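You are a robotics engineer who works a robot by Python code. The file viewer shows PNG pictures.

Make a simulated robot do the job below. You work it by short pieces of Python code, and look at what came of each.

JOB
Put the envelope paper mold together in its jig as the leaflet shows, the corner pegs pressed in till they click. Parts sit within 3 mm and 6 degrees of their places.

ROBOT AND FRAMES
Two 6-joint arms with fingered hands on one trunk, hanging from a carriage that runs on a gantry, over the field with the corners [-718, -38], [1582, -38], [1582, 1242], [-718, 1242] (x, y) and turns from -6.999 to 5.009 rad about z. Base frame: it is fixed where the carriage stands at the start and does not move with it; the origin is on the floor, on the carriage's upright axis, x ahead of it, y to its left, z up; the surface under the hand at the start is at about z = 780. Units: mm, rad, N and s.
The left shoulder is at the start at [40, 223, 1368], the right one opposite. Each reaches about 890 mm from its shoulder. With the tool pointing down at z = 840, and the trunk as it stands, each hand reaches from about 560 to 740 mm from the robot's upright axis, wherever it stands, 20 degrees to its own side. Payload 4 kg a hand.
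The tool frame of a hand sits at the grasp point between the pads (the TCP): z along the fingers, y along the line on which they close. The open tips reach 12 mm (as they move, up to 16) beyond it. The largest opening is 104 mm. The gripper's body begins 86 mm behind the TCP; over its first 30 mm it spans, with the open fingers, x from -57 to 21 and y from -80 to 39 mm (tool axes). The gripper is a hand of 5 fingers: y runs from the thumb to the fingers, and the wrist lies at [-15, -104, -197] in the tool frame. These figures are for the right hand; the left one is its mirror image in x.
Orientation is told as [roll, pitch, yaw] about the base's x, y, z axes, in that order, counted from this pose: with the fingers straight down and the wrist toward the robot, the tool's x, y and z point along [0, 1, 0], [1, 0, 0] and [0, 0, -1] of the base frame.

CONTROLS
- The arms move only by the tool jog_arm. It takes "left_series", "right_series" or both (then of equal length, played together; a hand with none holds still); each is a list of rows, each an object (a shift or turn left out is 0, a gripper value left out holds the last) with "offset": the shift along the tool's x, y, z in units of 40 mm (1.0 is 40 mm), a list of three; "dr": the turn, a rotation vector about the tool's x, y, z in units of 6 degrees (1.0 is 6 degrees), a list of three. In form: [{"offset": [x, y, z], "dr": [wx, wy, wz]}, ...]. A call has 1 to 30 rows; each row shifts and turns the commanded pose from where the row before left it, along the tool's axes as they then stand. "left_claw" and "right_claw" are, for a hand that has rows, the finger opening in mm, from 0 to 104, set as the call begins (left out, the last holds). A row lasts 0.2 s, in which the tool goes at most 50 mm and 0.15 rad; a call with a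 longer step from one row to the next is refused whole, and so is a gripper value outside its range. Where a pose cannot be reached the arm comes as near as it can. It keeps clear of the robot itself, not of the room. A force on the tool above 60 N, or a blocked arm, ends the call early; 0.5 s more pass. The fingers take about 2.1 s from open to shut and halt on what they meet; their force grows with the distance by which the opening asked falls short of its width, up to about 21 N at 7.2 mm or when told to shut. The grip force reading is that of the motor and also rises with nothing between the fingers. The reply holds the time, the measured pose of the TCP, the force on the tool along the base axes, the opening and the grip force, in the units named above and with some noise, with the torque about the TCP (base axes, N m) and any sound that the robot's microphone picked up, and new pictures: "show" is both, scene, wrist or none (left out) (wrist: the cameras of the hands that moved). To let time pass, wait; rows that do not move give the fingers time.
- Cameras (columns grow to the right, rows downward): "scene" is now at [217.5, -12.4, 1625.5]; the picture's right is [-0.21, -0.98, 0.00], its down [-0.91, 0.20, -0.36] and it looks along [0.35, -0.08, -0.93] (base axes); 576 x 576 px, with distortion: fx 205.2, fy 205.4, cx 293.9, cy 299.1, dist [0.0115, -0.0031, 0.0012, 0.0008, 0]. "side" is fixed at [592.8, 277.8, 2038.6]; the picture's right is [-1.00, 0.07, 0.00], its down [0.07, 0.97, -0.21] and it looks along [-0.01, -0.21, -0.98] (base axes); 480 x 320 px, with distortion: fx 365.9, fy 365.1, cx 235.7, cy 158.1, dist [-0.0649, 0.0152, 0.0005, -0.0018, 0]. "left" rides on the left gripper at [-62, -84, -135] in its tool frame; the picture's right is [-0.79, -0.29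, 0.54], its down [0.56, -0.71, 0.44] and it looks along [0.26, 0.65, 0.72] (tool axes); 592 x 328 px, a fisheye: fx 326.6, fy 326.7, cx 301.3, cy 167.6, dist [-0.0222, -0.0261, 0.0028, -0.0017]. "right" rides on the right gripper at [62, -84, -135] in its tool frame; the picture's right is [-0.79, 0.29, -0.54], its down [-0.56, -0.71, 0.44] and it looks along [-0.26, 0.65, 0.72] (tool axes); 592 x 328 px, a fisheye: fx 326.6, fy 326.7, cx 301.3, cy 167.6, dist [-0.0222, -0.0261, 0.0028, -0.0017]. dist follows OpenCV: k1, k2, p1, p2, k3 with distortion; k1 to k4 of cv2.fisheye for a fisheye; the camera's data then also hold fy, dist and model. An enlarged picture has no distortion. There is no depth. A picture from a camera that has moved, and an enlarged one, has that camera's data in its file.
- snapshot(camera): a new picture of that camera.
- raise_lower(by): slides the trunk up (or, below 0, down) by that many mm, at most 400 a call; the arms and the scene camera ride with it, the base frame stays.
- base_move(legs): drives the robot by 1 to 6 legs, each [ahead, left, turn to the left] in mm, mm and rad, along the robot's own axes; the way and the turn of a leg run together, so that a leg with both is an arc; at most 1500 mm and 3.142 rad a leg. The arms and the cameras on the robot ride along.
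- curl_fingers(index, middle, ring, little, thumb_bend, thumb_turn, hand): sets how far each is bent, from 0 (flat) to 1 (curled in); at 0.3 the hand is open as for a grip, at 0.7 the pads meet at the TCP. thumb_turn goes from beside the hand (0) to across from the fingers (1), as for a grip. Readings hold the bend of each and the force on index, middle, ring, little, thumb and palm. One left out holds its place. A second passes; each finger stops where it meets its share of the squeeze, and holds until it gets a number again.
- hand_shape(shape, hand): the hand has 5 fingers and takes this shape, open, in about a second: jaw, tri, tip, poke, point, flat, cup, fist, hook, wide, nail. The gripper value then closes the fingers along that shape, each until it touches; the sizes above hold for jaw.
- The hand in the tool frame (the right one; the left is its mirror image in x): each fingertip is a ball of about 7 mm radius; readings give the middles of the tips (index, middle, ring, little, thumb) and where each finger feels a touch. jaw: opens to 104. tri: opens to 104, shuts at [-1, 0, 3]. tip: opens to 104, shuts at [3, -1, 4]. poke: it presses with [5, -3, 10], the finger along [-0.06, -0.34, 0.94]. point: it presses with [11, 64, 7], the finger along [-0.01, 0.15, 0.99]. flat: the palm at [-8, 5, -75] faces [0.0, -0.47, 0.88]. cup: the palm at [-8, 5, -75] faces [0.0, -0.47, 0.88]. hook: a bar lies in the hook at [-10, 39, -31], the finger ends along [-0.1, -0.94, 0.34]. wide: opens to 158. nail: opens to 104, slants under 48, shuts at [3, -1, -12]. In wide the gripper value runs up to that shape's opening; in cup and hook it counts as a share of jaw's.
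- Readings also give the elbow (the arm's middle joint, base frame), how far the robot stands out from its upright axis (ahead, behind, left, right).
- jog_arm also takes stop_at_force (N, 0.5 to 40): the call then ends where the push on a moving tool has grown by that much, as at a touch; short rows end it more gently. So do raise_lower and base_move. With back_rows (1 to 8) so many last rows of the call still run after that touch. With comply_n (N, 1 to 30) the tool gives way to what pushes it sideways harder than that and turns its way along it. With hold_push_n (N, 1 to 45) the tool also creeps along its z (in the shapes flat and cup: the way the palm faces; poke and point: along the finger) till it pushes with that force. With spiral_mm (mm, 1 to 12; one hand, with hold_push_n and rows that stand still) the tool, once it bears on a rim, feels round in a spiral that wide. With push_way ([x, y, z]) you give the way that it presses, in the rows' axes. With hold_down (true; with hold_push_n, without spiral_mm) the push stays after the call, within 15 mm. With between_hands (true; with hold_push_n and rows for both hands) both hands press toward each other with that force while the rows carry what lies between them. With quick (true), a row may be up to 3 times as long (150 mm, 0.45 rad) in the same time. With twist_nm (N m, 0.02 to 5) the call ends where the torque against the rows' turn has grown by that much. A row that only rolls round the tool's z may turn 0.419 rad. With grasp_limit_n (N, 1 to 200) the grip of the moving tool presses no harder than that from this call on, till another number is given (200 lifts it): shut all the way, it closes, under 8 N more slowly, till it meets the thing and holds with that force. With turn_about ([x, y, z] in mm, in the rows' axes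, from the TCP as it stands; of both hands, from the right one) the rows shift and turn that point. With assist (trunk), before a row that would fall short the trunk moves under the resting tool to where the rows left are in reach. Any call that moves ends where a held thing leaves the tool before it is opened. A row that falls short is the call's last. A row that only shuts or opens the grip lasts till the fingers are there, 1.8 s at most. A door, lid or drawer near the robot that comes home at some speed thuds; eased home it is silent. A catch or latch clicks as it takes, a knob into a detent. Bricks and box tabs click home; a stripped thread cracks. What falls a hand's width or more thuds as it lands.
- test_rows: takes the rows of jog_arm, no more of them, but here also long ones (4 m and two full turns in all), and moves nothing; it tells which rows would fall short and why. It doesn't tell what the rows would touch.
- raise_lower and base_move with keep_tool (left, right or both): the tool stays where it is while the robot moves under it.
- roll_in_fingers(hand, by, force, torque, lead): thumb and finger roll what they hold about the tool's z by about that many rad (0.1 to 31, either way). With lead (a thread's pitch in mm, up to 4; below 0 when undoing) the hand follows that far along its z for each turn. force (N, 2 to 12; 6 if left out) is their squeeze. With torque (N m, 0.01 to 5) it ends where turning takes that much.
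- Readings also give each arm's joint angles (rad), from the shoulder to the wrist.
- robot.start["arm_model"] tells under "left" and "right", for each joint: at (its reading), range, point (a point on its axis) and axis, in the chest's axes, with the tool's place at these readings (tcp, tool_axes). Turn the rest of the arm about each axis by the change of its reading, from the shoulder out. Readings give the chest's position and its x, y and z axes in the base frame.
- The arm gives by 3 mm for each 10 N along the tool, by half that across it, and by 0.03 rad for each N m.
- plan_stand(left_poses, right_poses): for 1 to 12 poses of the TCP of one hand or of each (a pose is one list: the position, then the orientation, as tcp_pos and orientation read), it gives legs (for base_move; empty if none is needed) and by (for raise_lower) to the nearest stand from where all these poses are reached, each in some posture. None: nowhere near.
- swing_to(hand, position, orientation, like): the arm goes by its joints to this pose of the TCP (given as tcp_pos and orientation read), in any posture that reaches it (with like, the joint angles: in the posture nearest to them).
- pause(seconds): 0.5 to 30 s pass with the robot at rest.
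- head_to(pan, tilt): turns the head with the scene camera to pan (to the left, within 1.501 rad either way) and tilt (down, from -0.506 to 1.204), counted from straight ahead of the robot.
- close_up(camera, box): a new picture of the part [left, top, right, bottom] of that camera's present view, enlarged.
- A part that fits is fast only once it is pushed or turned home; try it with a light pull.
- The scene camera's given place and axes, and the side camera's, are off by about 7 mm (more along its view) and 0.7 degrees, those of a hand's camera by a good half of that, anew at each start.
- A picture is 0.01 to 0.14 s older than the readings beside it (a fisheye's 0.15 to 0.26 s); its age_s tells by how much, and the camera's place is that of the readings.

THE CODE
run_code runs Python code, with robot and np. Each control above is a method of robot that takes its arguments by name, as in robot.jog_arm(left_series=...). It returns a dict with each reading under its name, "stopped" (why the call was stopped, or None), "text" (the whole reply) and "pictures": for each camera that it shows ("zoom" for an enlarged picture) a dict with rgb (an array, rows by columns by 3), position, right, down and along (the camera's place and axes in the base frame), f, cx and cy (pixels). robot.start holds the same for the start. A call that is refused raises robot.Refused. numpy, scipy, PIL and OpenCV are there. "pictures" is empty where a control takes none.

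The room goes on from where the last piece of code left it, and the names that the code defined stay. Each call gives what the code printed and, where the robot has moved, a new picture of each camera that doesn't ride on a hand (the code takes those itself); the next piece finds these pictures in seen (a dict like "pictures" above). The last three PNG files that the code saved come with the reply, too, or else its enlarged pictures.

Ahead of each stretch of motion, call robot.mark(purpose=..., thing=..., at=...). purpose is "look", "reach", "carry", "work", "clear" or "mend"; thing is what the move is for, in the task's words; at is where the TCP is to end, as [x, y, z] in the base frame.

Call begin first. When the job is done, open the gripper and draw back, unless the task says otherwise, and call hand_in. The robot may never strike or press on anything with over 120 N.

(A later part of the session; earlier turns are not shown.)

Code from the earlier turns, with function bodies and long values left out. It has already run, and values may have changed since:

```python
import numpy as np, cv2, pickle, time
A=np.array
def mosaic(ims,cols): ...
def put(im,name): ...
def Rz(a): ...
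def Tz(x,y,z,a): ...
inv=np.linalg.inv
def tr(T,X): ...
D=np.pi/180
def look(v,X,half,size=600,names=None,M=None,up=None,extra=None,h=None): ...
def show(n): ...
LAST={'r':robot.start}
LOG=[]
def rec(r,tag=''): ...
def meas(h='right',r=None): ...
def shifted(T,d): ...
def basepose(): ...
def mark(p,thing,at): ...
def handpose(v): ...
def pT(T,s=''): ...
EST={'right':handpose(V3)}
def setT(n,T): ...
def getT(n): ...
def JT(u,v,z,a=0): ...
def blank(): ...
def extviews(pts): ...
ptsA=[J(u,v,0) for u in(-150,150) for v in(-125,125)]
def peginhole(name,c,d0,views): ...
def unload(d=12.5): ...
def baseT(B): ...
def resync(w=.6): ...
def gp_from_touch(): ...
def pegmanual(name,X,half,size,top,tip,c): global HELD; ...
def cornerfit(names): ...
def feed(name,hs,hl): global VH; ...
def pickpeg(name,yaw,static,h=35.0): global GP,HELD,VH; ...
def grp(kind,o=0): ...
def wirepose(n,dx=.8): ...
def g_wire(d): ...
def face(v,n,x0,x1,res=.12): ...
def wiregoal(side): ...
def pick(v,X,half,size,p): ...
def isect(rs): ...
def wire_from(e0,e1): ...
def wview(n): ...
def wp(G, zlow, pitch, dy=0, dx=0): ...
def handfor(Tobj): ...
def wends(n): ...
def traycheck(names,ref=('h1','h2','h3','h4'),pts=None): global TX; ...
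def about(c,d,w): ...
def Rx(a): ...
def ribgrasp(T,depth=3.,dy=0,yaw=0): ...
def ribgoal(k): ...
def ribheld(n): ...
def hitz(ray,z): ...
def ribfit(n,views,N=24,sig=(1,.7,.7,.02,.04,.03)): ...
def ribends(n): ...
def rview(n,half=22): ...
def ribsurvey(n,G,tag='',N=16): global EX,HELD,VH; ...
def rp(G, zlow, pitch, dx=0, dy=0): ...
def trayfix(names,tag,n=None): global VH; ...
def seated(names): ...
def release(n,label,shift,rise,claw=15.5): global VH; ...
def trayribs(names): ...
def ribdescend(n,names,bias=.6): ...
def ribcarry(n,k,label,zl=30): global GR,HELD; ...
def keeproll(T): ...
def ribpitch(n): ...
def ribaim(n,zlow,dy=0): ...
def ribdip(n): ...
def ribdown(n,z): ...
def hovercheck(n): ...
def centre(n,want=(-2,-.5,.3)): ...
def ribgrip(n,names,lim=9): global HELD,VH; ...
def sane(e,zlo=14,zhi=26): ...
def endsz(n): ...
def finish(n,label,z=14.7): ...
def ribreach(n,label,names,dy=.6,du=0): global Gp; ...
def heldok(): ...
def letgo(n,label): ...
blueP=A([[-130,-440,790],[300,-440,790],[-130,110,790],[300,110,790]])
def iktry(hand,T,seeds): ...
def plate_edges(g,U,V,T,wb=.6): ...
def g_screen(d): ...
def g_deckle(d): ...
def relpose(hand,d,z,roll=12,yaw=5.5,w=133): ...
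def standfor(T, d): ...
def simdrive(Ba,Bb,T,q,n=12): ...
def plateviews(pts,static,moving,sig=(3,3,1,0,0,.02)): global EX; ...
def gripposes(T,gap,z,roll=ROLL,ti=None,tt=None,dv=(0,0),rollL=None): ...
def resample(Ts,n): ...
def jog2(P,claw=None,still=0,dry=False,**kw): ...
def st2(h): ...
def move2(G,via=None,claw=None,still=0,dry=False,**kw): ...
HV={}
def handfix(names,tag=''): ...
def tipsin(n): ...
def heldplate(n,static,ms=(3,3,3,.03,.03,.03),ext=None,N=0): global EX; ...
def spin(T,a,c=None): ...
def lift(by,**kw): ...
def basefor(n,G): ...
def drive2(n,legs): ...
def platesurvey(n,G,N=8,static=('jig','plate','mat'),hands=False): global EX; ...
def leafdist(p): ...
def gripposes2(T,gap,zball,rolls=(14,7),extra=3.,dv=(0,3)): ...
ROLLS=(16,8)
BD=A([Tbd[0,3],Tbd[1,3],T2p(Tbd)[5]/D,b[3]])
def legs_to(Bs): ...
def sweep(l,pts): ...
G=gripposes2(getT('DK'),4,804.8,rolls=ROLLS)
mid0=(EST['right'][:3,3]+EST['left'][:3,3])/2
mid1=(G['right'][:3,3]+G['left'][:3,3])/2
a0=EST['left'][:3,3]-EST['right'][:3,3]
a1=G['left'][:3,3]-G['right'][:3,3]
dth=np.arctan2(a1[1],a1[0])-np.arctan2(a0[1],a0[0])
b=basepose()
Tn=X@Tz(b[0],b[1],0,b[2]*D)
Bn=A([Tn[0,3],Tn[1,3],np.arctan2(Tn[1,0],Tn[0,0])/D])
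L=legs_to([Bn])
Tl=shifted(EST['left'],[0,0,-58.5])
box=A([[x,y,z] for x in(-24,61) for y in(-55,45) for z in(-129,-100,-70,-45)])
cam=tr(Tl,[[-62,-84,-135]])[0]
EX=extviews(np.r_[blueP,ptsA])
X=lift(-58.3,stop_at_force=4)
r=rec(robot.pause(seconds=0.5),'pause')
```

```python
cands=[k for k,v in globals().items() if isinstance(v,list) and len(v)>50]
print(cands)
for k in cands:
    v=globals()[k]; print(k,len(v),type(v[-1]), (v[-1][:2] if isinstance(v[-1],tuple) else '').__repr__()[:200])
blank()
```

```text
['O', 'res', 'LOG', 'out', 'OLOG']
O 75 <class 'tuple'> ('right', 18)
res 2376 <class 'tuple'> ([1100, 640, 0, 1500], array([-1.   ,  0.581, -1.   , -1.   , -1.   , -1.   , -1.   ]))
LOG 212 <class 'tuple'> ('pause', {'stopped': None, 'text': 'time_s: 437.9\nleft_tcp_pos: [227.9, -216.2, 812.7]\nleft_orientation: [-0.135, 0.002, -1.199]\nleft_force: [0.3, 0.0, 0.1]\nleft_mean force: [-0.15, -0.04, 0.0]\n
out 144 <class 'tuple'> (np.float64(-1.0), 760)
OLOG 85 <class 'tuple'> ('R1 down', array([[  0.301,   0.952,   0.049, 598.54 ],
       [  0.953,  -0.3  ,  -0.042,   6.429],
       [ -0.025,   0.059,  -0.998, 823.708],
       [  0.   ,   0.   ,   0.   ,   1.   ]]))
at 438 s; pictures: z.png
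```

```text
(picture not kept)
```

```python
for tag,r in LOG[-30:]:
    try:
        print(tag,r['time_s'],r['stopped'])
        for h in('right','left'): print('    ',h,r[h+'_tcp_pos'],(A(r[h+'_orientation'])/D).round(1),r[h+'_force'],[r[h+'_finger forces'][i] for i in(0,4)],[r[h+'_fingertips'][i] for i in(0,4)])
    except Exception as e: print(tag,e)
blank()
```

```text
jog 377.0 None
     right [596.7, 6.7, 827.2] [ -1.9  -3.2 -17.4] [1.7, -1.0, -0.1] [0.0, 0.9] [[7.1, 13.1, 3.4], [-0.1, -11.5, 2.2]]
     left [1396.8, 203.6, 1112.0] [  0.   -0.1 -62.4] [-0.3, 0.9, 0.6] [0.0, 0.0] [[-11.4, 58.3, 3.5], [0.0, -59.4, 1.5]]
jog 378.7 None
     right [586.0, 0.7, 878.4] [  0.   -0.1 -32.1] [0.1, -0.2, 0.5] [0.0, 0.0] [[7.2, 14.4, 3.9], [0.0, -14.8, 3.0]]
     left [1396.7, 203.6, 1111.9] [  0.   -0.1 -62.4] [0.0, -0.7, -0.6] [0.0, 0.0] [[-11.4, 58.3, 3.5], [0.0, -59.4, 1.5]]
drive 388.8 None
     right [589.4, 17.3, 878.9] [  0.   -0.2 -32.4] [0.0, -0.5, 0.0] [0.1, 0.0] [[7.2, 14.4, 3.9], [0.0, -14.8, 3.0]]
     left [894.7, 242.1, 1112.2] [  0.    0.  -68.4] [-0.5, 0.6, -0.5] [0.0, 0.0] [[-11.4, 58.3, 3.5], [0.0, -59.4, 1.5]]
drive 392.2 None
     right [-78.6, -83.6, 878.6] [  0.2  -0.2 -39.8] [-0.4, 0.2, -0.3] [0.1, 0.1] [[7.2, 14.4, 3.9], [0.0, -14.8, 3.0]]
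     left [254.1, 101.3, 1113.5] [ -0.1   0.  -75.7] [0.7, 0.1, -0.9] [0.1, 0.0] [[-11.4, 58.3, 3.5], [0.0, -59.4, 1.5]]
swing 397.2 None
     right [-79.5, -82.7, 878.2] [  0.1  -0.2 -39.8] [-0.3, -0.3, -0.2] [0.0, 0.1] [[7.2, 14.4, 3.9], [0.0, -14.8, 3.0]]
     left [187.9, -24.0, 885.5] [-13.8  -0.1 -72.1] [-0.3, 0.9, -0.5] [0.0, 0.1] [[-11.4, 58.3, 3.5], [0.0, -59.4, 1.5]]
shape 398.1 None
     right [-79.6, -82.7, 878.2] [  0.1  -0.2 -39.8] [0.1, 0.4, 0.1] [0.1, 0.0] [[7.2, 14.4, 3.9], [0.0, -14.8, 3.0]]
     left [187.8, -23.7, 885.5] [-13.8  -0.1 -72.1] [-1.1, -0.1, -0.6] [0.0, 0.0] [[-10.7, 56.5, 2.9], [0.0, -59.4, 1.5]]
shape 399.0 None
     right [-79.6, -82.7, 878.2] [  0.1  -0.2 -39.8] [0.2, 0.2, 0.6] [0.0, 0.1] [[11.5, 57.3, 2.2], [-0.3, -57.6, 2.2]]
     left [187.8, -23.8, 885.4] [-13.8  -0.1 -72.1] [-0.2, 0.2, 0.4] [0.0, 0.0] [[-10.7, 56.5, 2.9], [-0.1, -60.0, 1.5]]
jog2 401.6 None
     right [-88.7, -89.9, 823.9] [ 14.   -0.1 -82.6] [-0.4, 0.1, 0.4] [0.0, 0.0] [[9.8, 48.6, 4.1], [-0.7, -50.7, 2.7]]
     left [179.3, -27.1, 826.9] [-14.3   0.1 -72.1] [-0.4, -0.2, 1.2] [0.0, 0.0] [[-10.5, 49.4, 3.8], [-0.4, -50.9, 2.9]]
jog2 403.5 None
     right [-87.7, -89.3, 803.2] [ 14.   -0.1 -82.5] [-0.2, 0.3, 0.2] [0.0, 0.0] [[9.8, 48.6, 4.1], [-0.7, -50.7, 2.7]]
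     left [178.2, -29.4, 801.5] [-14.   -0.1 -71.8] [0.2, 0.1, 0.7] [0.0, 0.0] [[-10.5, 49.4, 3.8], [-0.4, -50.9, 2.9]]
jog2 405.8 None
     right [-81.3, -87.8, 801.0] [ 14.   -0.1 -82.6] [-2.1, -0.2, 0.0] [2.0, 1.1] [[9.2, 42.5, 5.4], [-0.8, -43.7, 5.1]]
     left [174.2, -31.1, 799.8] [-13.9   0.1 -71.7] [3.0, -0.1, 1.8] [2.7, 1.9] [[-9.7, 36.0, 6.4], [-0.8, -35.2, 4.4]]
curl 407.1 None
     right [-81.5, -87.6, 800.7] [ 13.8  -0.1 -82.7] [-2.6, -1.6, 0.7] [2.3, 0.4] [[10.4, 46.9, 5.1], [-1.2, -47.2, 3.7]]
     left [173.8, -29.8, 799.8] [-13.9   0.1 -71.7] [2.1, 0.0, -0.3] [1.6, 1.0] [[-10.1, 52.7, 4.8], [1.3, -46.4, 3.5]]
curl 408.4 None
     right [-81.3, -86.8, 800.5] [ 13.9   0.1 -82.4] [-3.8, -0.4, 0.6] [1.2, 1.9] [[10.2, 50.7, 5.3], [-3.2, -49.5, 3.0]]
     left [174.3, -30.1, 800.3] [-14.    0.1 -71.5] [3.6, -0.1, -0.4] [3.1, 0.1] [[-9.8, 47.4, 5.4], [-0.8, -46.3, 4.5]]
jog2 410.0 None
     right [-78.8, -86.6, 799.9] [ 13.7  -0.1 -82.8] [-8.1, -0.7, 0.3] [5.3, 2.8] [[10.2, 50.7, 5.3], [-4.6, -52.0, 2.3]]
     left [173.4, -30.4, 800.9] [-13.7   0.1 -70.1] [8.0, 1.2, -1.3] [6.1, 2.1] [[-9.8, 47.4, 5.4], [1.0, -43.5, 5.6]]
 410.5 None
     right [-78.7, -86.6, 799.9] [ 13.7  -0.1 -82.8] [-7.7, -1.5, 0.4] [5.3, 2.6] [[10.2, 50.7, 5.3], [-4.6, -52.0, 2.3]]
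     left [173.4, -30.4, 800.9] [-13.7   0.1 -70.1] [8.2, 2.5, 0.2] [6.0, 2.1] [[-9.8, 47.4, 5.4], [1.0, -43.5, 5.6]]
lift 411.4 None
     right [-79.9, -86.0, 814.9] [ 13.7  -0.1 -82.7] [-6.5, -2.1, -1.0] [5.0, 2.4] [[10.2, 50.7, 5.3], [-4.6, -52.0, 2.3]]
     left [173.2, -30.1, 814.3] [-13.7   0.1 -70.2] [7.4, 1.0, -0.8] [5.3, 2.1] [[-9.8, 47.4, 5.4], [1.0, -43.5, 5.6]]
 411.9 None
     right [-80.0, -86.1, 815.0] [ 13.7  -0.1 -82.8] [-6.5, -1.2, -1.4] [4.9, 2.4] [[10.2, 50.7, 5.3], [-4.6, -52.0, 2.3]]
     left [173.1, -30.4, 814.7] [-13.7   0.1 -70.2] [7.4, 0.7, -1.3] [5.1, 2.1] [[-9.8, 47.4, 5.4], [1.0, -43.5, 5.6]]
lift 413.2 None
     right [-80.2, -85.1, 870.0] [ 13.7  -0.1 -82.7] [-7.1, -1.3, -0.8] [4.4, 2.6] [[10.2, 50.7, 5.3], [-4.6, -52.0, 2.3]]
     left [172.3, -29.8, 869.9] [-13.7   0.1 -70.2] [6.4, 1.6, -0.6] [5.3, 1.9] [[-9.8, 47.4, 5.4], [1.0, -43.5, 5.6]]
drive 417.9 None
     right [429.2, 62.4, 870.0] [  13.8   -0.2 -116. ] [-6.5, 2.6, -0.8] [4.8, 2.6] [[10.2, 50.7, 5.3], [-4.6, -52.0, 2.3]]
     left [671.4, -27.8, 869.6] [ -13.6    0.1 -103.5] [7.0, -2.1, -0.7] [5.2, 2.1] [[-9.8, 47.4, 5.4], [1.0, -43.5, 5.6]]
 418.4 None
     right [429.7, 62.4, 869.9] [  13.8   -0.1 -116. ] [-7.8, 2.1, -0.7] [4.7, 2.5] [[10.2, 50.7, 5.3], [-4.6, -52.0, 2.3]]
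     left [671.9, -27.8, 869.5] [ -13.6    0.1 -103.5] [6.7, -3.1, -0.7] [5.3, 2.2] [[-9.8, 47.4, 5.4], [1.0, -43.5, 5.6]]
lift 419.4 None
     right [429.0, 62.2, 847.6] [  13.8   -0.1 -116. ] [-7.0, 2.8, -0.2] [4.9, 2.6] [[10.0, 52.5, 4.9], [-4.6, -52.0, 2.3]]
     left [672.3, -29.7, 846.0] [ -13.6    0.1 -103.6] [6.6, -2.2, -1.0] [5.2, 2.3] [[-9.8, 47.4, 5.4], [1.0, -43.5, 5.6]]
 419.9 None
     right [428.9, 62.2, 847.2] [  13.8   -0.1 -116. ] [-6.6, 3.8, 0.0] [4.8, 2.5] [[10.0, 52.5, 4.9], [-4.6, -52.0, 2.3]]
     left [672.3, -29.7, 845.9] [ -13.6    0.1 -103.6] [6.9, -2.8, -0.2] [5.0, 2.1] [[-9.8, 47.4, 5.4], [1.0, -43.5, 5.6]]
lift 422.2 None
     right [429.7, 62.2, 821.4] [  13.8   -0.1 -116. ] [-6.9, 3.6, -0.7] [4.4, 2.5] [[10.0, 52.5, 4.9], [-4.6, -52.0, 2.3]]
     left [671.7, -29.0, 822.3] [ -13.6    0.1 -103.6] [6.3, -2.6, -1.0] [5.0, 1.9] [[-9.8, 47.4, 5.4], [1.0, -41.3, 6.4]]
 422.7 None
     right [429.6, 62.4, 821.3] [  13.8   -0.1 -116. ] [-7.1, 2.9, -0.7] [4.6, 2.5] [[10.0, 52.5, 4.9], [-4.6, -52.0, 2.3]]
     left [671.4, -29.0, 822.0] [ -13.6    0.1 -103.6] [7.4, -3.0, 0.2] [5.2, 2.1] [[-9.8, 47.4, 5.4], [1.0, -41.3, 6.4]]
jog2 423.8 stopped in row 4 (left hand): the held thing left the tool; the commanded pose is now the measured one
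     right [422.8, 63.7, 826.2] [  14.1   -0.2 -115.8] [-0.8, -0.1, -0.5] [0.1, 0.0] [[9.8, 51.7, 4.0], [-2.8, -51.8, 2.6]]
     left [680.0, -31.6, 825.4] [ -13.9   -0.1 -103.8] [-0.2, 0.4, 0.0] [0.0, 0.0] [[-9.9, 46.0, 6.4], [-1.7, -41.5, 6.0]]
lift 424.9 None
     right [422.0, 65.0, 870.1] [  14.    -0.2 -115.8] [0.3, -0.4, 0.3] [0.0, 0.1] [[9.8, 51.7, 4.0], [-2.8, -51.8, 2.6]]
     left [680.2, -30.1, 868.8] [ -13.9    0.1 -103.8] [-0.3, 0.4, 0.1] [0.0, 0.0] [[-9.9, 46.0, 6.4], [-1.7, -41.5, 6.0]]
jog2 426.2 None
     right [448.5, 46.6, 865.0] [  15.9   -0.1 -115.9] [-0.1, -0.4, -0.4] [0.0, 0.0] [[9.8, 51.7, 4.0], [-2.8, -51.8, 2.6]]
     left [719.0, -39.7, 870.3] [  -7.7    0.1 -100.9] [-0.1, -0.3, 0.2] [0.0, 0.0] [[-9.9, 46.0, 6.4], [-1.7, -41.5, 6.0]]
drive 432.0 None
     right [-18.3, -293.4, 865.5] [ 15.9  -0.2 -83.1] [-0.4, 0.6, -0.3] [0.0, 0.1] [[9.8, 51.7, 4.0], [-2.8, -51.8, 2.6]]
     left [255.6, -221.7, 869.4] [ -7.7   0.1 -68.2] [-0.1, 0.4, 0.3] [0.1, 0.0] [[-9.9, 46.0, 6.4], [-1.7, -41.5, 6.0]]
drive 433.0 None
     right [-47.9, -285.2, 865.5] [ 15.9   0.1 -83.6] [0.0, 0.0, -0.5] [0.0, 0.0] [[9.8, 51.7, 4.0], [-2.8, -51.8, 2.6]]
     left [227.4, -216.2, 869.7] [ -7.7   0.1 -68.7] [-0.4, 0.1, -0.3] [0.0, 0.0] [[-9.9, 46.0, 6.4], [-1.7, -41.5, 6.0]]
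lift 437.4 None
     right [-47.0, -284.5, 806.2] [ 15.9   0.1 -83.6] [0.1, -0.6, -0.3] [0.0, 0.1] [[9.8, 51.7, 4.0], [-2.8, -51.8, 2.6]]
     left [227.9, -216.3, 812.7] [ -7.7   0.1 -68.7] [-1.2, 0.2, -0.2] [0.0, 0.0] [[-9.9, 46.0, 6.4], [-1.7, -41.5, 6.0]]
pause 437.9 None
     right [-47.0, -284.6, 806.3] [ 15.9   0.1 -83.6] [-0.6, 0.1, -0.1] [0.1, 0.0] [[9.8, 51.7, 4.0], [-2.8, -51.8, 2.6]]
     left [227.9, -216.2, 812.7] [ -7.7   0.1 -68.7] [0.3, 0.0, 0.1] [0.0, 0.0] [[-9.9, 46.0, 6.4], [-1.7, -41.5, 6.0]]
at 438 s; pictures: z.png
```

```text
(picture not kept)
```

```python
for h in HV: EST[h]=handpose(HV[h])
TD=getT('DK').copy(); zb=TD[2,3]+5.5
ex={'right':4.7,'left':2.3}
G={h:gripposes2(TD,-ex[h]-1.2,zb,rolls=ROLLS,extra=ex[h])[h] for h in ex}
for h in G:
    t=A(LAST['r'][h+'_fingertips'])[[0,4]]; print(h,tr(inv(TD)@G[h],t).round(1).tolist(),(G[h][:3,3]-EST[h][:3,3]).round(1)); pT(G[h],h)
ok=move2(G,dry=True,vmax=25)
print(ok)
blank()
```

```text
right [[-125.8, -52.0, 6.2], [-124.3, 52.3, 4.1]] [12.1  3.9  0.7]
right [ -36.38 -281.05  807.11] [ 16.     0.   -84.86]
left [[125.8, -41.1, 6.0], [122.3, 46.8, 5.3]] [-11.5  -1.8   0.2]
left [ 215.55 -218.12  810.7 ] [ -8.     0.   -69.54]
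sim ok True min margin 0.19 min sv 0.300 max step 0.04 end [ 0.45 -0.21  0.92 -0.11 -0.69  0.32] sv end 0.30
sim ok True min margin 0.20 min sv 0.301 max step 0.01 end [ 0.43 -0.21  0.95 -0.24 -0.74  0.32] sv end 0.30
every row is in reach
left fingertips at the last pose, as now bent (base frame): [[222.0, -266.0, 807.0], [230.0, -209.0, 858.0], [245.0, -201.0, 863.0], [260.0, -192.0, 867.0], [200.0, -180.0, 806.0]]
right fingertips at the last pose, as now bent (base frame): [[-20.0, -331.0, 807.0], [-58.0, -279.0, 853.0], [-76.0, -277.0, 856.0], [-93.0, -277.0, 857.0], [-41.0, -230.0, 805.0]]
True
at 438 s; pictures: scene, side, z.png
```

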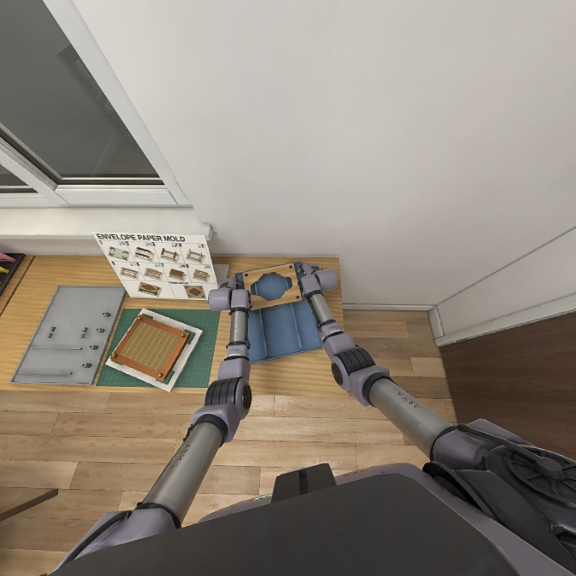

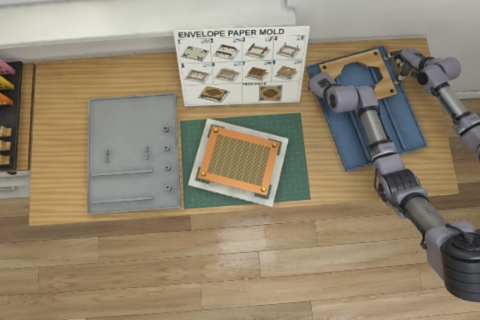

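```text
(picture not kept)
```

```python
r=move2(G,vmax=25,still=2)
handfix(['DK']); tipsin('DK')
put(mosaic([look(HV[h],tr(handpose(HV[h]),[[0,0,4]])[0],75,560,['DK']) for h in('right','left')],2),'a.png')
```

```text
t=439.1 right [ -35.3 -282.2  808.5] [ 15.81   0.   -84.57] F [-4.2, -0.8, -0.4] mean [-4.18, -1.14, 0.19] Tq [0.01, 0.03, 0.03] ff [1.4, 2.6] tips [[9.6, 52.0, 3.5], [-3.8, -51.4, 2.1]] ['right_touch: [[15.5, 50.4, 5.6], -, -, -, [1.8, -51.5, 4.7]]']
t=439.1 left [ 217.4 -219.   812.6] [ -7.85   0.34 -69.61] F [2.9, 1.8, -0.1] mean [3.75, 1.12, 0.59] Tq [0.03, -0.05, -0.12] ff [0.6, 3.2] tips [[-9.9, 46.0, 6.4], [2.1, -42.0, 6.1]] ['left_touch: [[-16.3, 44.3, 6.4], -, -, -, [-5.0, -42.7, 4.3]]']
   stop: None []
fit n=128 med=0.28 sigma, 0.022 mm, inl 1.00
   right [('DK', 128)] [-0.002 -0.001  0.     1.196  1.767  0.108]
   vis [ -37.22 -281.24  807.61] [ 15.82   0.11 -84.58]
   read [ -35.3 -282.2  808.5] [ 15.81   0.   -84.57]
fit n=98 med=0.49 sigma, 0.033 mm, inl 1.00
   left [('DK', 98)] [0.003 0.001 0.    1.311 1.269 1.307]
   vis [ 216.71 -219.2   810.51] [ -7.95   0.23 -69.75]
   read [ 217.4 -219.   812.6] [ -7.85   0.34 -69.61]
   right index, thumb in DK [[-126.8, -52.2, 7.0], [-126.6, 52.0, 4.9]]
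   left index, thumb in DK [[126.5, -42.3, 5.6], [127.0, 46.5, 4.6]]
at 439 s; pictures: scene, side, a.png
```

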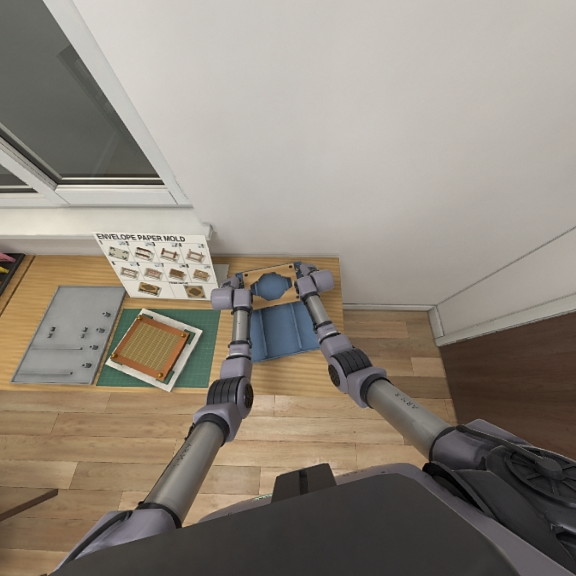

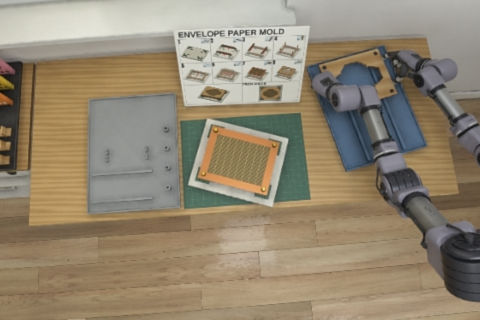

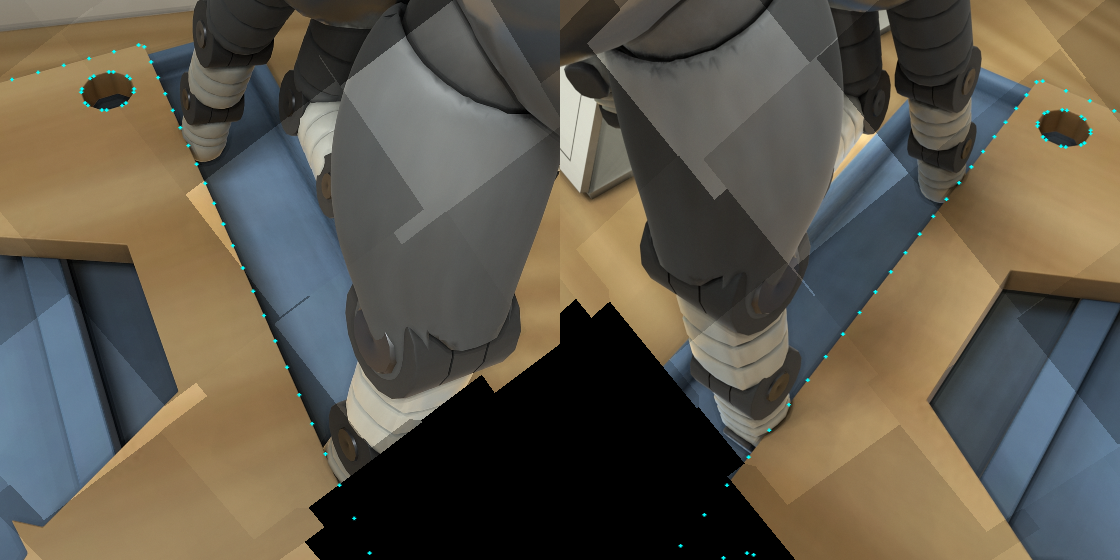

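```python
for h in HV: EST[h]=handpose(HV[h])
GD=JT(0,-0.2,27,0)
RG=GD@inv(getT('DK'))@EST['right']; print(RG[:3,3])
mark('carry','deckle',RG)
r=jog2({h:[EST[h].copy()]*6 for h in('right','left')},hold_push_n=11,between_hands=True)
handfix(['DK']); tipsin('DK')
blank()
```

```text
[428.558  63.507 829.926]
t=440.5 right [ -34.4 -280.3  809. ] [ 15.58   0.06 -85.03] F [-10.4, -2.8, 0.2] mean [-8.52, -2.09, -0.02] Tq [0.09, 0.08, -0.09] ff [6.1, 4.6] tips [[9.8, 51.5, 4.5], [-6.1, -51.0, 3.3]] ['right_touch: [[15.8, 53.1, 7.0], -, -, -, [0.1, -51.1, 5.5]]']
t=440.5 left [ 215.8 -220.   812.4] [ -7.62   0.17 -69.33] F [10.2, 3.3, 0.1] mean [8.25, 2.6, 0.42] Tq [0.04, -0.03, 0.04] ff [5.6, 5.3] tips [[-9.9, 46.0, 6.4], [3.2, -42.1, 5.4]] ['left_touch: [[-14.4, 45.3, 7.2], -, -, -, [-2.7, -43.3, 4.7]]']
   stop: None []
fit n=127 med=0.27 sigma, 0.021 mm, inl 1.00
   right [('DK', 127)] [-0.001  0.002  0.003  1.317  0.651  1.077]
   vis [ -36.19 -281.    808.23] [ 15.59   0.05 -85.25]
   read [ -34.4 -280.3  809. ] [ 15.58   0.06 -85.03]
fit n=97 med=0.47 sigma, 0.028 mm, inl 0.99
   left [('DK', 97)] [0.002 0.003 0.003 0.769 1.28  0.75 ]
   vis [ 215.23 -219.73  810.81] [ -7.68   0.18 -69.61]
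   read [ 215.8 -220.   812.4] [ -7.62   0.17 -69.33]
   right index, thumb in DK [[-125.8, -51.8, 6.8], [-126.8, 51.9, 3.7]]
   left index, thumb in DK [[125.1, -42.5, 5.9], [126.6, 46.5, 5.4]]
at 441 s; pictures: scene, side, z.png
```

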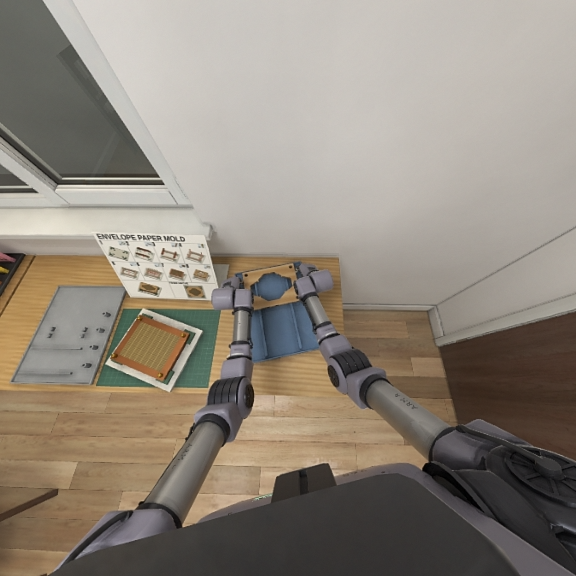

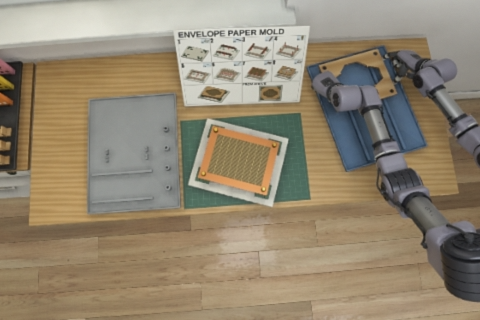

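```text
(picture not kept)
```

```python
X=lift(14); setT('DK',X@getT('DK'))
r=rec(robot.pause(seconds=0.5),'pause'); st2('right'); st2('left')
handfix(['DK']); tipsin('DK')
put(mosaic([look(HV[h],tr(handpose(HV[h]),[[0,0,4]])[0],75,560,['DK']) for h in('right','left')],2),'a.png')
```

```text
t=441.4 right [ -35.  -280.3  823. ] [ 15.58   0.06 -85.08] F [-10.1, -3.0, -1.1] mean None Tq [0.0, 0.07, -0.15] ff [6.0, 4.1] tips [[9.8, 51.5, 4.5], [-5.3, -50.7, 2.5]] ['right_touch: [[15.3, 53.0, 7.2], -, -, -, [-0.4, -52.0, 4.3]]']
t=441.4 left [ 215.4 -219.5  825.3] [ -7.62   0.17 -69.33] F [9.6, 2.3, -0.4] mean None Tq [-0.01, -0.03, 0.01] ff [5.0, 5.1] tips [[-9.9, 46.0, 6.4], [3.2, -42.1, 5.4]] ['left_touch: [[-13.9, 45.2, 6.6], -, -, -, [-2.7, -43.5, 4.6]]']
   stop None chest [-65.8, 355.3, 1383.0] []
t=441.9 right [ -34.9 -280.3  823.1] [ 15.58   0.06 -85.08] F [-10.0, -2.7, -0.6] mean [-9.54, -3.02, -0.57] Tq [-0.01, 0.04, -0.1] ff [6.0, 4.3] tips [[9.8, 51.5, 4.5], [-5.3, -50.7, 2.5]] ['right_touch: [[14.8, 52.8, 7.1], -, -, -, [0.0, -52.1, 5.7]]']
t=441.9 left [ 215.5 -219.4  825.3] [ -7.62   0.17 -69.33] F [9.5, 2.5, -0.9] mean [9.81, 2.92, -0.93] Tq [0.0, -0.05, 0.05] ff [5.1, 5.0] tips [[-9.9, 46.0, 6.4], [3.2, -42.1, 5.4]] ['left_touch: [[-14.6, 45.2, 6.2], -, -, -, [-3.2, -43.5, 5.2]]']
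fit n=127 med=0.32 sigma, 0.025 mm, inl 0.99
   right [('DK', 127)] [-0.006  0.    -0.001 -0.317  2.365  5.591]
   vis [ -36.35 -281.37  816.97] [ 15.44   0.39 -85.17]
   read [ -34.9 -280.3  823.1] [ 15.58   0.06 -85.08]
fit n=94 med=0.38 sigma, 0.023 mm, inl 1.00
   left [('DK', 94)] [-0.002  0.006  0.001  1.991  1.788  4.979]
   vis [ 215.18 -220.39  819.31] [ -7.77   0.45 -69.51]
   read [ 215.5 -219.4  825.3] [ -7.62   0.17 -69.33]
   right index, thumb in DK [[-125.8, -51.6, 6.7], [-126.5, 51.7, 5.3]]
   left index, thumb in DK [[125.2, -42.6, 5.8], [126.5, 46.5, 5.7]]
at 442 s; pictures: scene, side, a.png
```

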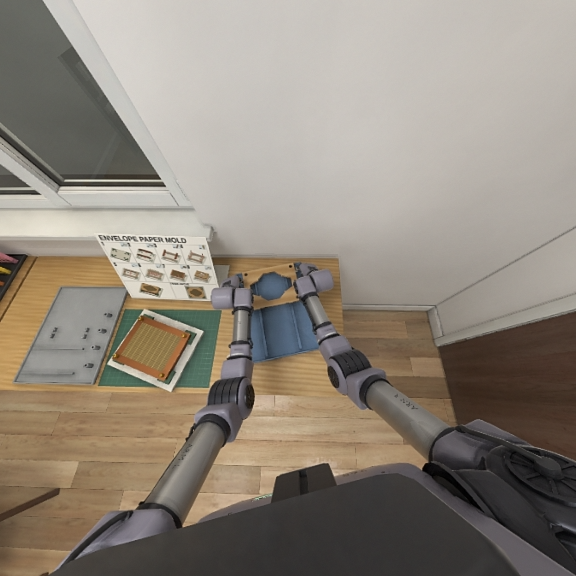

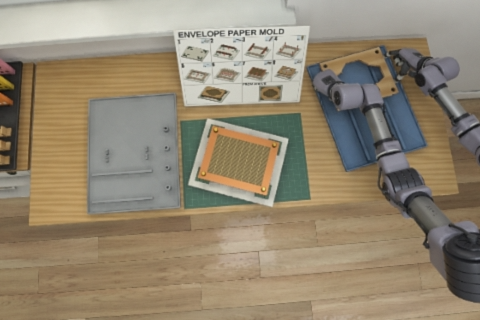

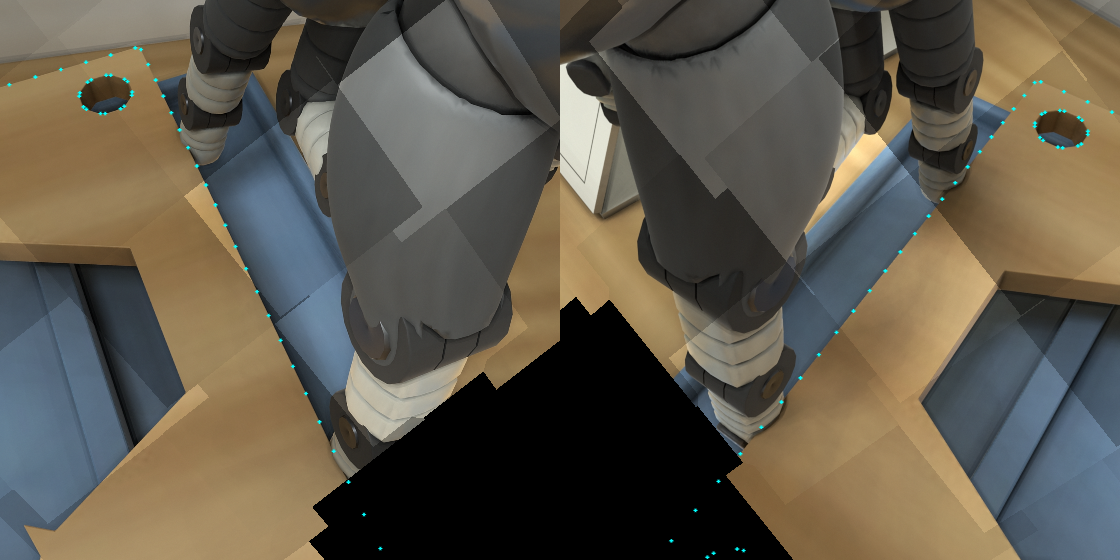

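```python
T=getT('DK').copy(); T[2,3]=799.7+13.6; T[:2,3]+=[0.6,0.5]; setT('DK',T)
z0=(meas('right')[2,3]+meas('left')[2,3])/2
X=lift(48); dz=(meas('right')[2,3]+meas('left')[2,3])/2-z0
setT('DK',shifted(getT('DK'),[0,0,dz])); show('DK')
for h in EST: EST[h]=meas(h)
Bg=basefor('DK',GD); b=basepose(); Bm=A([b[0]-130*np.cos(b[2]*D),b[1]-130*np.sin(b[2]*D),b[2]]); print(b,Bm,Bg)
L=legs_to([Bm,Bg]); print(L)
pts=np.r_[tr(EST['left'],[[61,45,-70],[61,45,-129],[-10,52,8]]),tr(getT('DK'),[[120,-95,0],[-120,-95,0]]),tr(EST['right'],[[10,58,8]])]
def sweepall(L,pts):
    b=basepose(); Tb=Tz(b[0],b[1],0,b[2]*D); pl=tr(inv(Tb),pts)
    for l in L:
        for f in np.linspace(0,1,11):
            th=l[2]*f; k=1 if abs(th)<1e-6 else np.sin(th/2)/(th/2); d=Rz(th/2)@A([l[0],l[1],0])*f*k
            Tn=Tb@Tz(d[0],d[1],0,th); print([(int(p[0]),int(p[1]),int(leafdist(p)[0])) for p in tr(Tn,pl)])
        Tb=Tn
sweepall(L,pts)
blank()
```

```text
t=443.1 right [ -34.2 -280.4  869.1] [ 15.58   0.06 -85.03] F [-9.9, -2.8, -0.6] mean None Tq [0.0, 0.07, -0.09] ff [5.7, 4.4] tips [[9.8, 51.5, 4.5], [-6.1, -50.8, 2.9]] ['right_touch: [[14.7, 53.2, 6.5], -, -, -, [-0.3, -52.3, 5.4]]']
t=443.1 left [ 216.4 -218.4  873. ] [ -7.62   0.17 -69.33] F [10.2, 1.7, -1.0] mean None Tq [-0.06, -0.08, 0.03] ff [5.3, 4.8] tips [[-9.9, 46.0, 6.4], [3.2, -42.1, 5.4]] ['left_touch: [[-14.6, 44.8, 7.1], -, -, -, [-3.0, -43.4, 4.5]]']
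   stop None chest [-66.3, 356.1, 1433.6] []
DK    [  90.35 -252.99  860.15] [ 0.01 -0.   12.85]
[ -66.3    356.1    -76.798 1433.6  ] [-95.991 482.664 -76.798] [ 739.359  620.771 -108.607 1433.6  ]
[[-130.0, -7.05315114358258e-16, 0.0], [-179.63472044467304, 838.6387403753222, -0.5551803807459883]]
[(297, -236, 35), (304, -233, 67), (224, -270, -29), (228, -318, -73), (-5, -372, -119), (-17, -337, -87)]
[(294, -223, 46), (302, -220, 78), (221, -258, -18), (225, -306, -63), (-8, -359, -108), (-20, -324, -76)]
[(291, -210, 56), (299, -208, 89), (218, -245, -7), (222, -293, -52), (-11, -346, -98), (-23, -311, -65)]
[(288, -198, 67), (296, -195, 100), (215, -232, 3), (219, -280, -41), (-14, -334, -87), (-26, -299, -54)]
[(285, -185, 78), (293, -182, 110), (212, -220, 14), (216, -268, -30), (-17, -321, -76), (-29, -286, -44)]
[(282, -172, 89), (290, -170, 121), (209, -207, 24), (213, -255, -19), (-20, -309, -65), (-32, -273, -33)]
[(279, -160, 100), (287, -157, 132), (206, -194, 35), (210, -242, -8), (-23, -296, -54), (-35, -261, -22)]
[(276, -147, 111), (284, -144, 143), (203, -182, 46), (207, -230, 2), (-26, -283, -43), (-38, -248, -11)]
[(273, -134, 122), (281, -132, 154), (200, -169, 57), (204, -217, 13), (-29, -271, -32), (-41, -235, 0)]
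[(270, -122, 133), (278, -119, 165), (197, -156, 68), (201, -205, 24), (-32, -258, -21), (-44, -223, 10)]
[(267, -109, 143), (275, -106, 176), (194, -144, 79), (198, -192, 34), (-35, -245, -11), (-47, -210, 21)]
[(267, -109, 143), (275, -106, 176), (194, -144, 79), (198, -192, 34), (-35, -245, -11), (-47, -210, 21)]
[(313, -94, 157), (320, -92, 188), (238, -125, 95), (239, -173, 51), (2, -213, 16), (-7, -177, 49)]
[(358, -81, 167), (366, -79, 199), (282, -108, 110), (281, -156, 65), (42, -183, 42), (34, -147, 75)]
[(405, -71, 176), (413, -70, 207), (327, -93, 122), (323, -141, 78), (83, -155, 66), (77, -119, 99)]
[(452, -64, 183), (460, -63, 213), (373, -81, 132), (366, -129, 88), (126, -130, 88), (122, -93, 122)]
[(499, -59, 187), (507, -58, 217), (419, -72, 140), (410, -119, 97), (170, -107, 108), (169, -70, 141)]
[(547, -56, 189), (555, -56, 219), (466, -65, 146), (454, -112, 103), (216, -86, 125), (216, -49, 159)]
[(594, -57, 188), (602, -57, 218), (513, -61, 150), (499, -107, 107), (262, -68, 141), (265, -31, 175)]
[(642, -60, 186), (650, -61, 215), (561, -60, 151), (544, -105, 109), (310, -53, 154), (314, -16, 188)]
[(689, -65, 181), (697, -67, 210), (608, -61, 150), (589, -105, 109), (358, -40, 165), (364, -3, 198)]
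[(736, -74, 174), (744, -75, 202), (655, -65, 147), (634, -108, 107), (407, -30, 174), (415, 5, 207)]
at 443 s; pictures: scene, side, z.png
```

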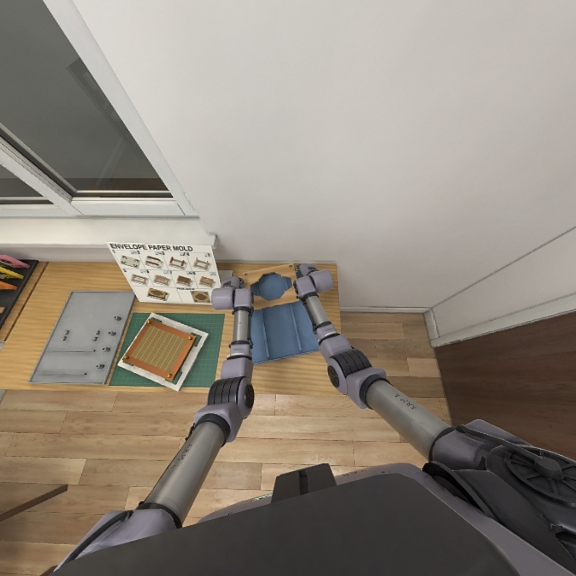

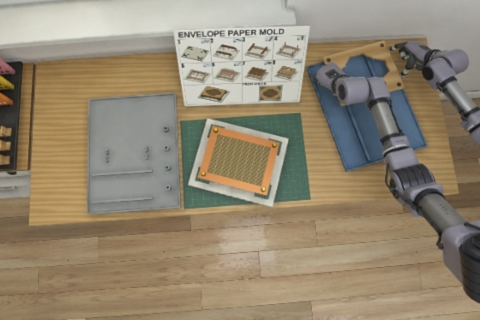

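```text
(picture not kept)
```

```python
r=drive2('DK',L)
r=rec(robot.pause(seconds=0.5),'pause'); st2('right'); st2('left')
show('DK'); e=platesurvey('DK',GD); print(e)
```

```text
stand [ 752.5    623.6   -107.547 1433.9  ] None []
t=448.5 right [453.7  61.1 870.5] [  15.58   -0.11 -115.79] F [-9.8, 3.2, -1.0] mean None Tq [0.06, 0.03, -0.11] ff [6.0, 4.5] tips [[9.8, 51.5, 4.5], [-6.1, -50.8, 2.9]] ['right_touch: [[14.0, 52.7, 7.6], -, -, -, [-0.6, -50.7, 4.6]]']
t=448.5 left [700.2 -12.4 872.8] [  -7.62    0.17 -100.04] F [10.0, -3.6, -1.4] mean None Tq [-0.07, -0.04, 0.03] ff [5.4, 4.8] tips [[-9.9, 46.0, 6.4], [3.2, -42.1, 5.4]] ['left_touch: [[-14.4, 45.4, 7.1], -, -, -, [-3.0, -42.9, 4.2]]']
t=449.0 right [453.1  61.3 870.7] [  15.58   -0.11 -115.79] F [-10.1, 3.0, -0.5] mean [-10.14, 2.81, -0.99] Tq [0.0, 0.02, -0.09] ff [5.9, 4.5] tips [[9.8, 51.5, 4.5], [-6.1, -50.8, 2.9]] ['right_touch: [[15.3, 52.5, 6.6], -, -, -, [0.0, -50.4, 4.9]]']
t=449.0 left [699.7 -12.8 873.1] [  -7.62    0.17 -100.04] F [10.5, -2.6, -0.8] mean [10.21, -3.05, -0.82] Tq [-0.02, -0.03, 0.07] ff [5.5, 4.9] tips [[-9.9, 46.0, 6.4], [3.2, -42.1, 5.4]] ['left_touch: [[-14.1, 44.4, 7.0], -, -, -, [-3.5, -42.6, 4.9]]']
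DK    [575.85  19.93 860.53] [ -0.    -0.02 -17.9 ]
   starts [269, 269, 268, 268, 268, 268, 268, 268]
fit n=513 med=0.30 sigma, 0.072 mm, inl 0.91
   [('scene', 'jig', 9), ('scene', 'plate', 2), ('scene', 'mat', 52), ('scene', 'DK', 174), ('side', 'jig', 16), ('side', 'plate', 33), ('side', 'mat', 78), ('side', 'DK', 149)] [array([ 0.001, -0.   , -0.   ,  0.567,  1.96 , -0.467]), array([-0.   , -0.   ,  0.   , -0.006, -0.069, -0.066])]
   error of DK xyz [23.01  8.45 38.43] rx ry rz [-0.35  0.17  1.23]
    hole-peg P1 [21.19 10.16] z 64.6
    hole-peg P2 [24.45 11.22] z 65.6
    hole-peg P3 [24.8   6.56] z 66.2
    hole-peg P4 [21.69  5.77] z 65.3
[23.012  8.446 38.433 -0.006  0.003  0.021]
at 449 s; pictures: scene, side, a.png
```

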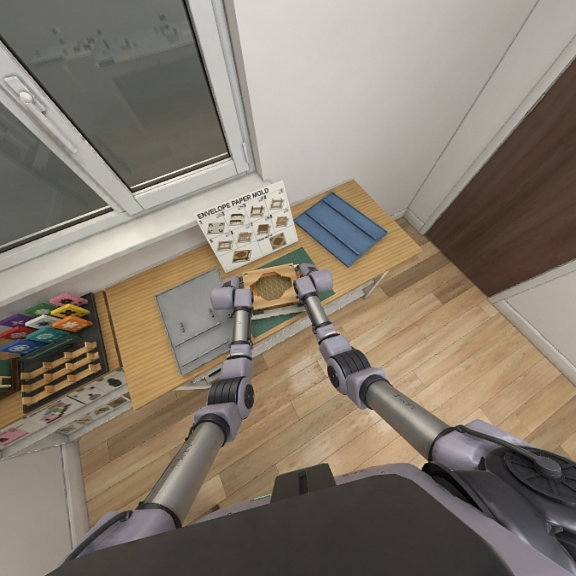

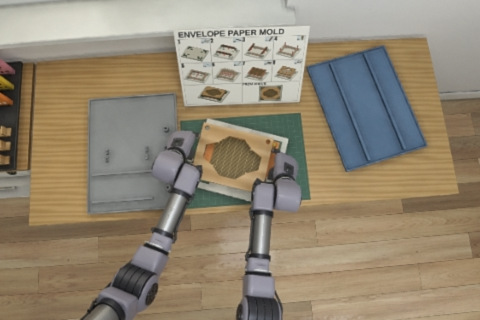

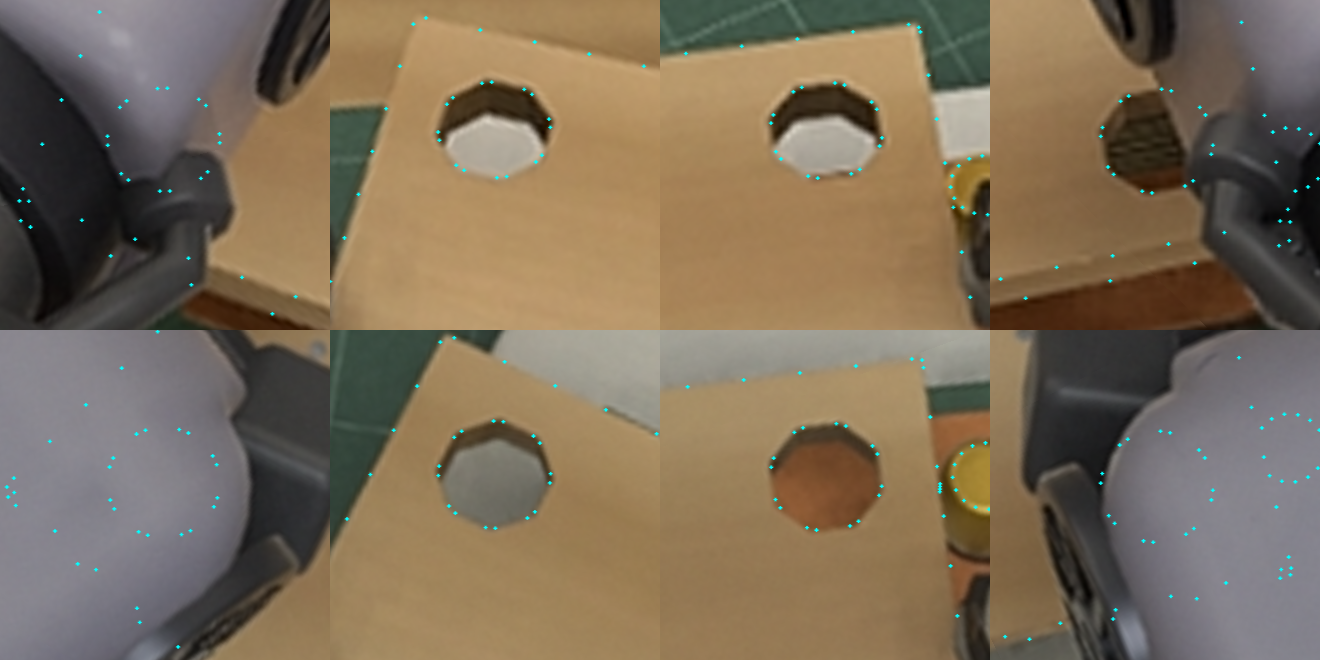

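```python
Bg=basefor('DK',GD); L=legs_to([Bg]); print(L)
r=drive2('DK',L)
z0=(meas('right')[2,3]+meas('left')[2,3])/2; T0=getT('DK').copy()
X=lift(-16); r=rec(robot.pause(seconds=0.5),'pause'); dz=(meas('right')[2,3]+meas('left')[2,3])/2-z0
setT('DK',shifted(T0,[0,0,dz])); st2('right'); st2('left')
show('DK'); e=platesurvey('DK',GD); print(e)
```

```text
[[7.826854887047059, -9.658932329128513, -0.021465405214371618]]
stand [ 740.4    619.8   -108.754 1432.9  ] None []
t=450.0 right [428.4  62.8 870.9] [  15.58   -0.06 -116.94] F [-9.8, 2.6, -1.8] mean None Tq [0.01, 0.02, -0.06] ff [6.0, 4.4] tips [[9.8, 51.5, 4.5], [-6.1, -50.8, 2.9]] ['right_touch: [[15.5, 52.8, 7.0], -, -, -, [0.0, -51.1, 4.6]]']
t=450.0 left [674.1 -17.1 872.5] [  -7.62    0.23 -101.3 ] F [10.0, -2.8, -2.5] mean None Tq [-0.02, -0.04, 0.04] ff [5.5, 4.9] tips [[-9.9, 46.0, 6.4], [3.2, -42.1, 5.4]] ['left_touch: [[-13.7, 45.0, 6.4], -, -, -, [-3.4, -43.2, 5.5]]']
t=450.9 right [430.7  62.3 853.6] [  15.58   -0.06 -116.94] F [-9.7, 3.4, -0.8] mean None Tq [0.02, 0.04, -0.16] ff [6.5, 4.1] tips [[10.4, 51.8, 4.1], [-4.9, -51.2, 3.0]] ['right_touch: [[14.8, 52.8, 7.1], -, -, -, [0.3, -50.8, 4.2]]']
t=450.9 left [675.1 -17.4 857.3] [  -7.62    0.23 -101.41] F [10.2, -2.5, -0.7] mean None Tq [-0.08, -0.05, 0.04] ff [5.5, 5.2] tips [[-9.9, 46.0, 6.4], [3.2, -42.1, 5.4]] ['left_touch: [[-14.3, 45.7, 6.9], -, -, -, [-3.0, -43.1, 4.9]]']
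   stop None chest [739.7, 619.9, 1420.2] []
t=451.4 right [430.6  62.1 853.6] [  15.58   -0.06 -116.94] F [-9.9, 2.3, -1.1] mean [-9.78, 2.76, -1.29] Tq [0.02, 0.04, -0.16] ff [6.3, 4.0] tips [[10.4, 51.8, 4.1], [-4.9, -51.2, 3.0]] ['right_touch: [[15.1, 53.6, 7.4], -, -, -, [0.0, -51.0, 4.8]]']
t=451.4 left [674.9 -17.8 857.4] [  -7.62    0.23 -101.41] F [9.7, -2.1, -0.2] mean [10.08, -3.3, -0.97] Tq [-0.01, -0.03, 0.02] ff [5.2, 5.0] tips [[-9.9, 46.0, 6.4], [3.2, -42.1, 5.4]] ['left_touch: [[-13.4, 44.8, 6.0], -, -, -, [-3.2, -42.9, 5.2]]']
DK    [551.4   21.16 843.35] [ -0.36   0.18 -18.95]
   starts [256, 256, 256, 255, 245, 245, 245, 199]
fit n=506 med=0.34 sigma, 0.076 mm, inl 0.92
   [('scene', 'jig', 17), ('scene', 'plate', 12), ('scene', 'mat', 47), ('scene', 'DK', 163), ('side', 'jig', 15), ('side', 'plate', 35), ('side', 'mat', 77), ('side', 'DK', 140)] [array([ 0.   , -0.   , -0.   ,  1.056,  1.233, -0.764]), array([-0.   , -0.   ,  0.   , -0.002, -0.057, -0.095])]
   error of DK xyz [ 0.2  -0.02 22.86] rx ry rz [-0.27  0.06 -0.07]
    hole-peg P1 [ 0.2  -0.65] z 49.4
    hole-peg P2 [-0.14  0.37] z 50.1
    hole-peg P3 [0.17 0.43] z 50.3
    hole-peg P4 [ 0.65 -0.31] z 49.6
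[ 0.199 -0.021 22.859 -0.005  0.001 -0.001]
at 451 s; pictures: scene, side, a.png
```

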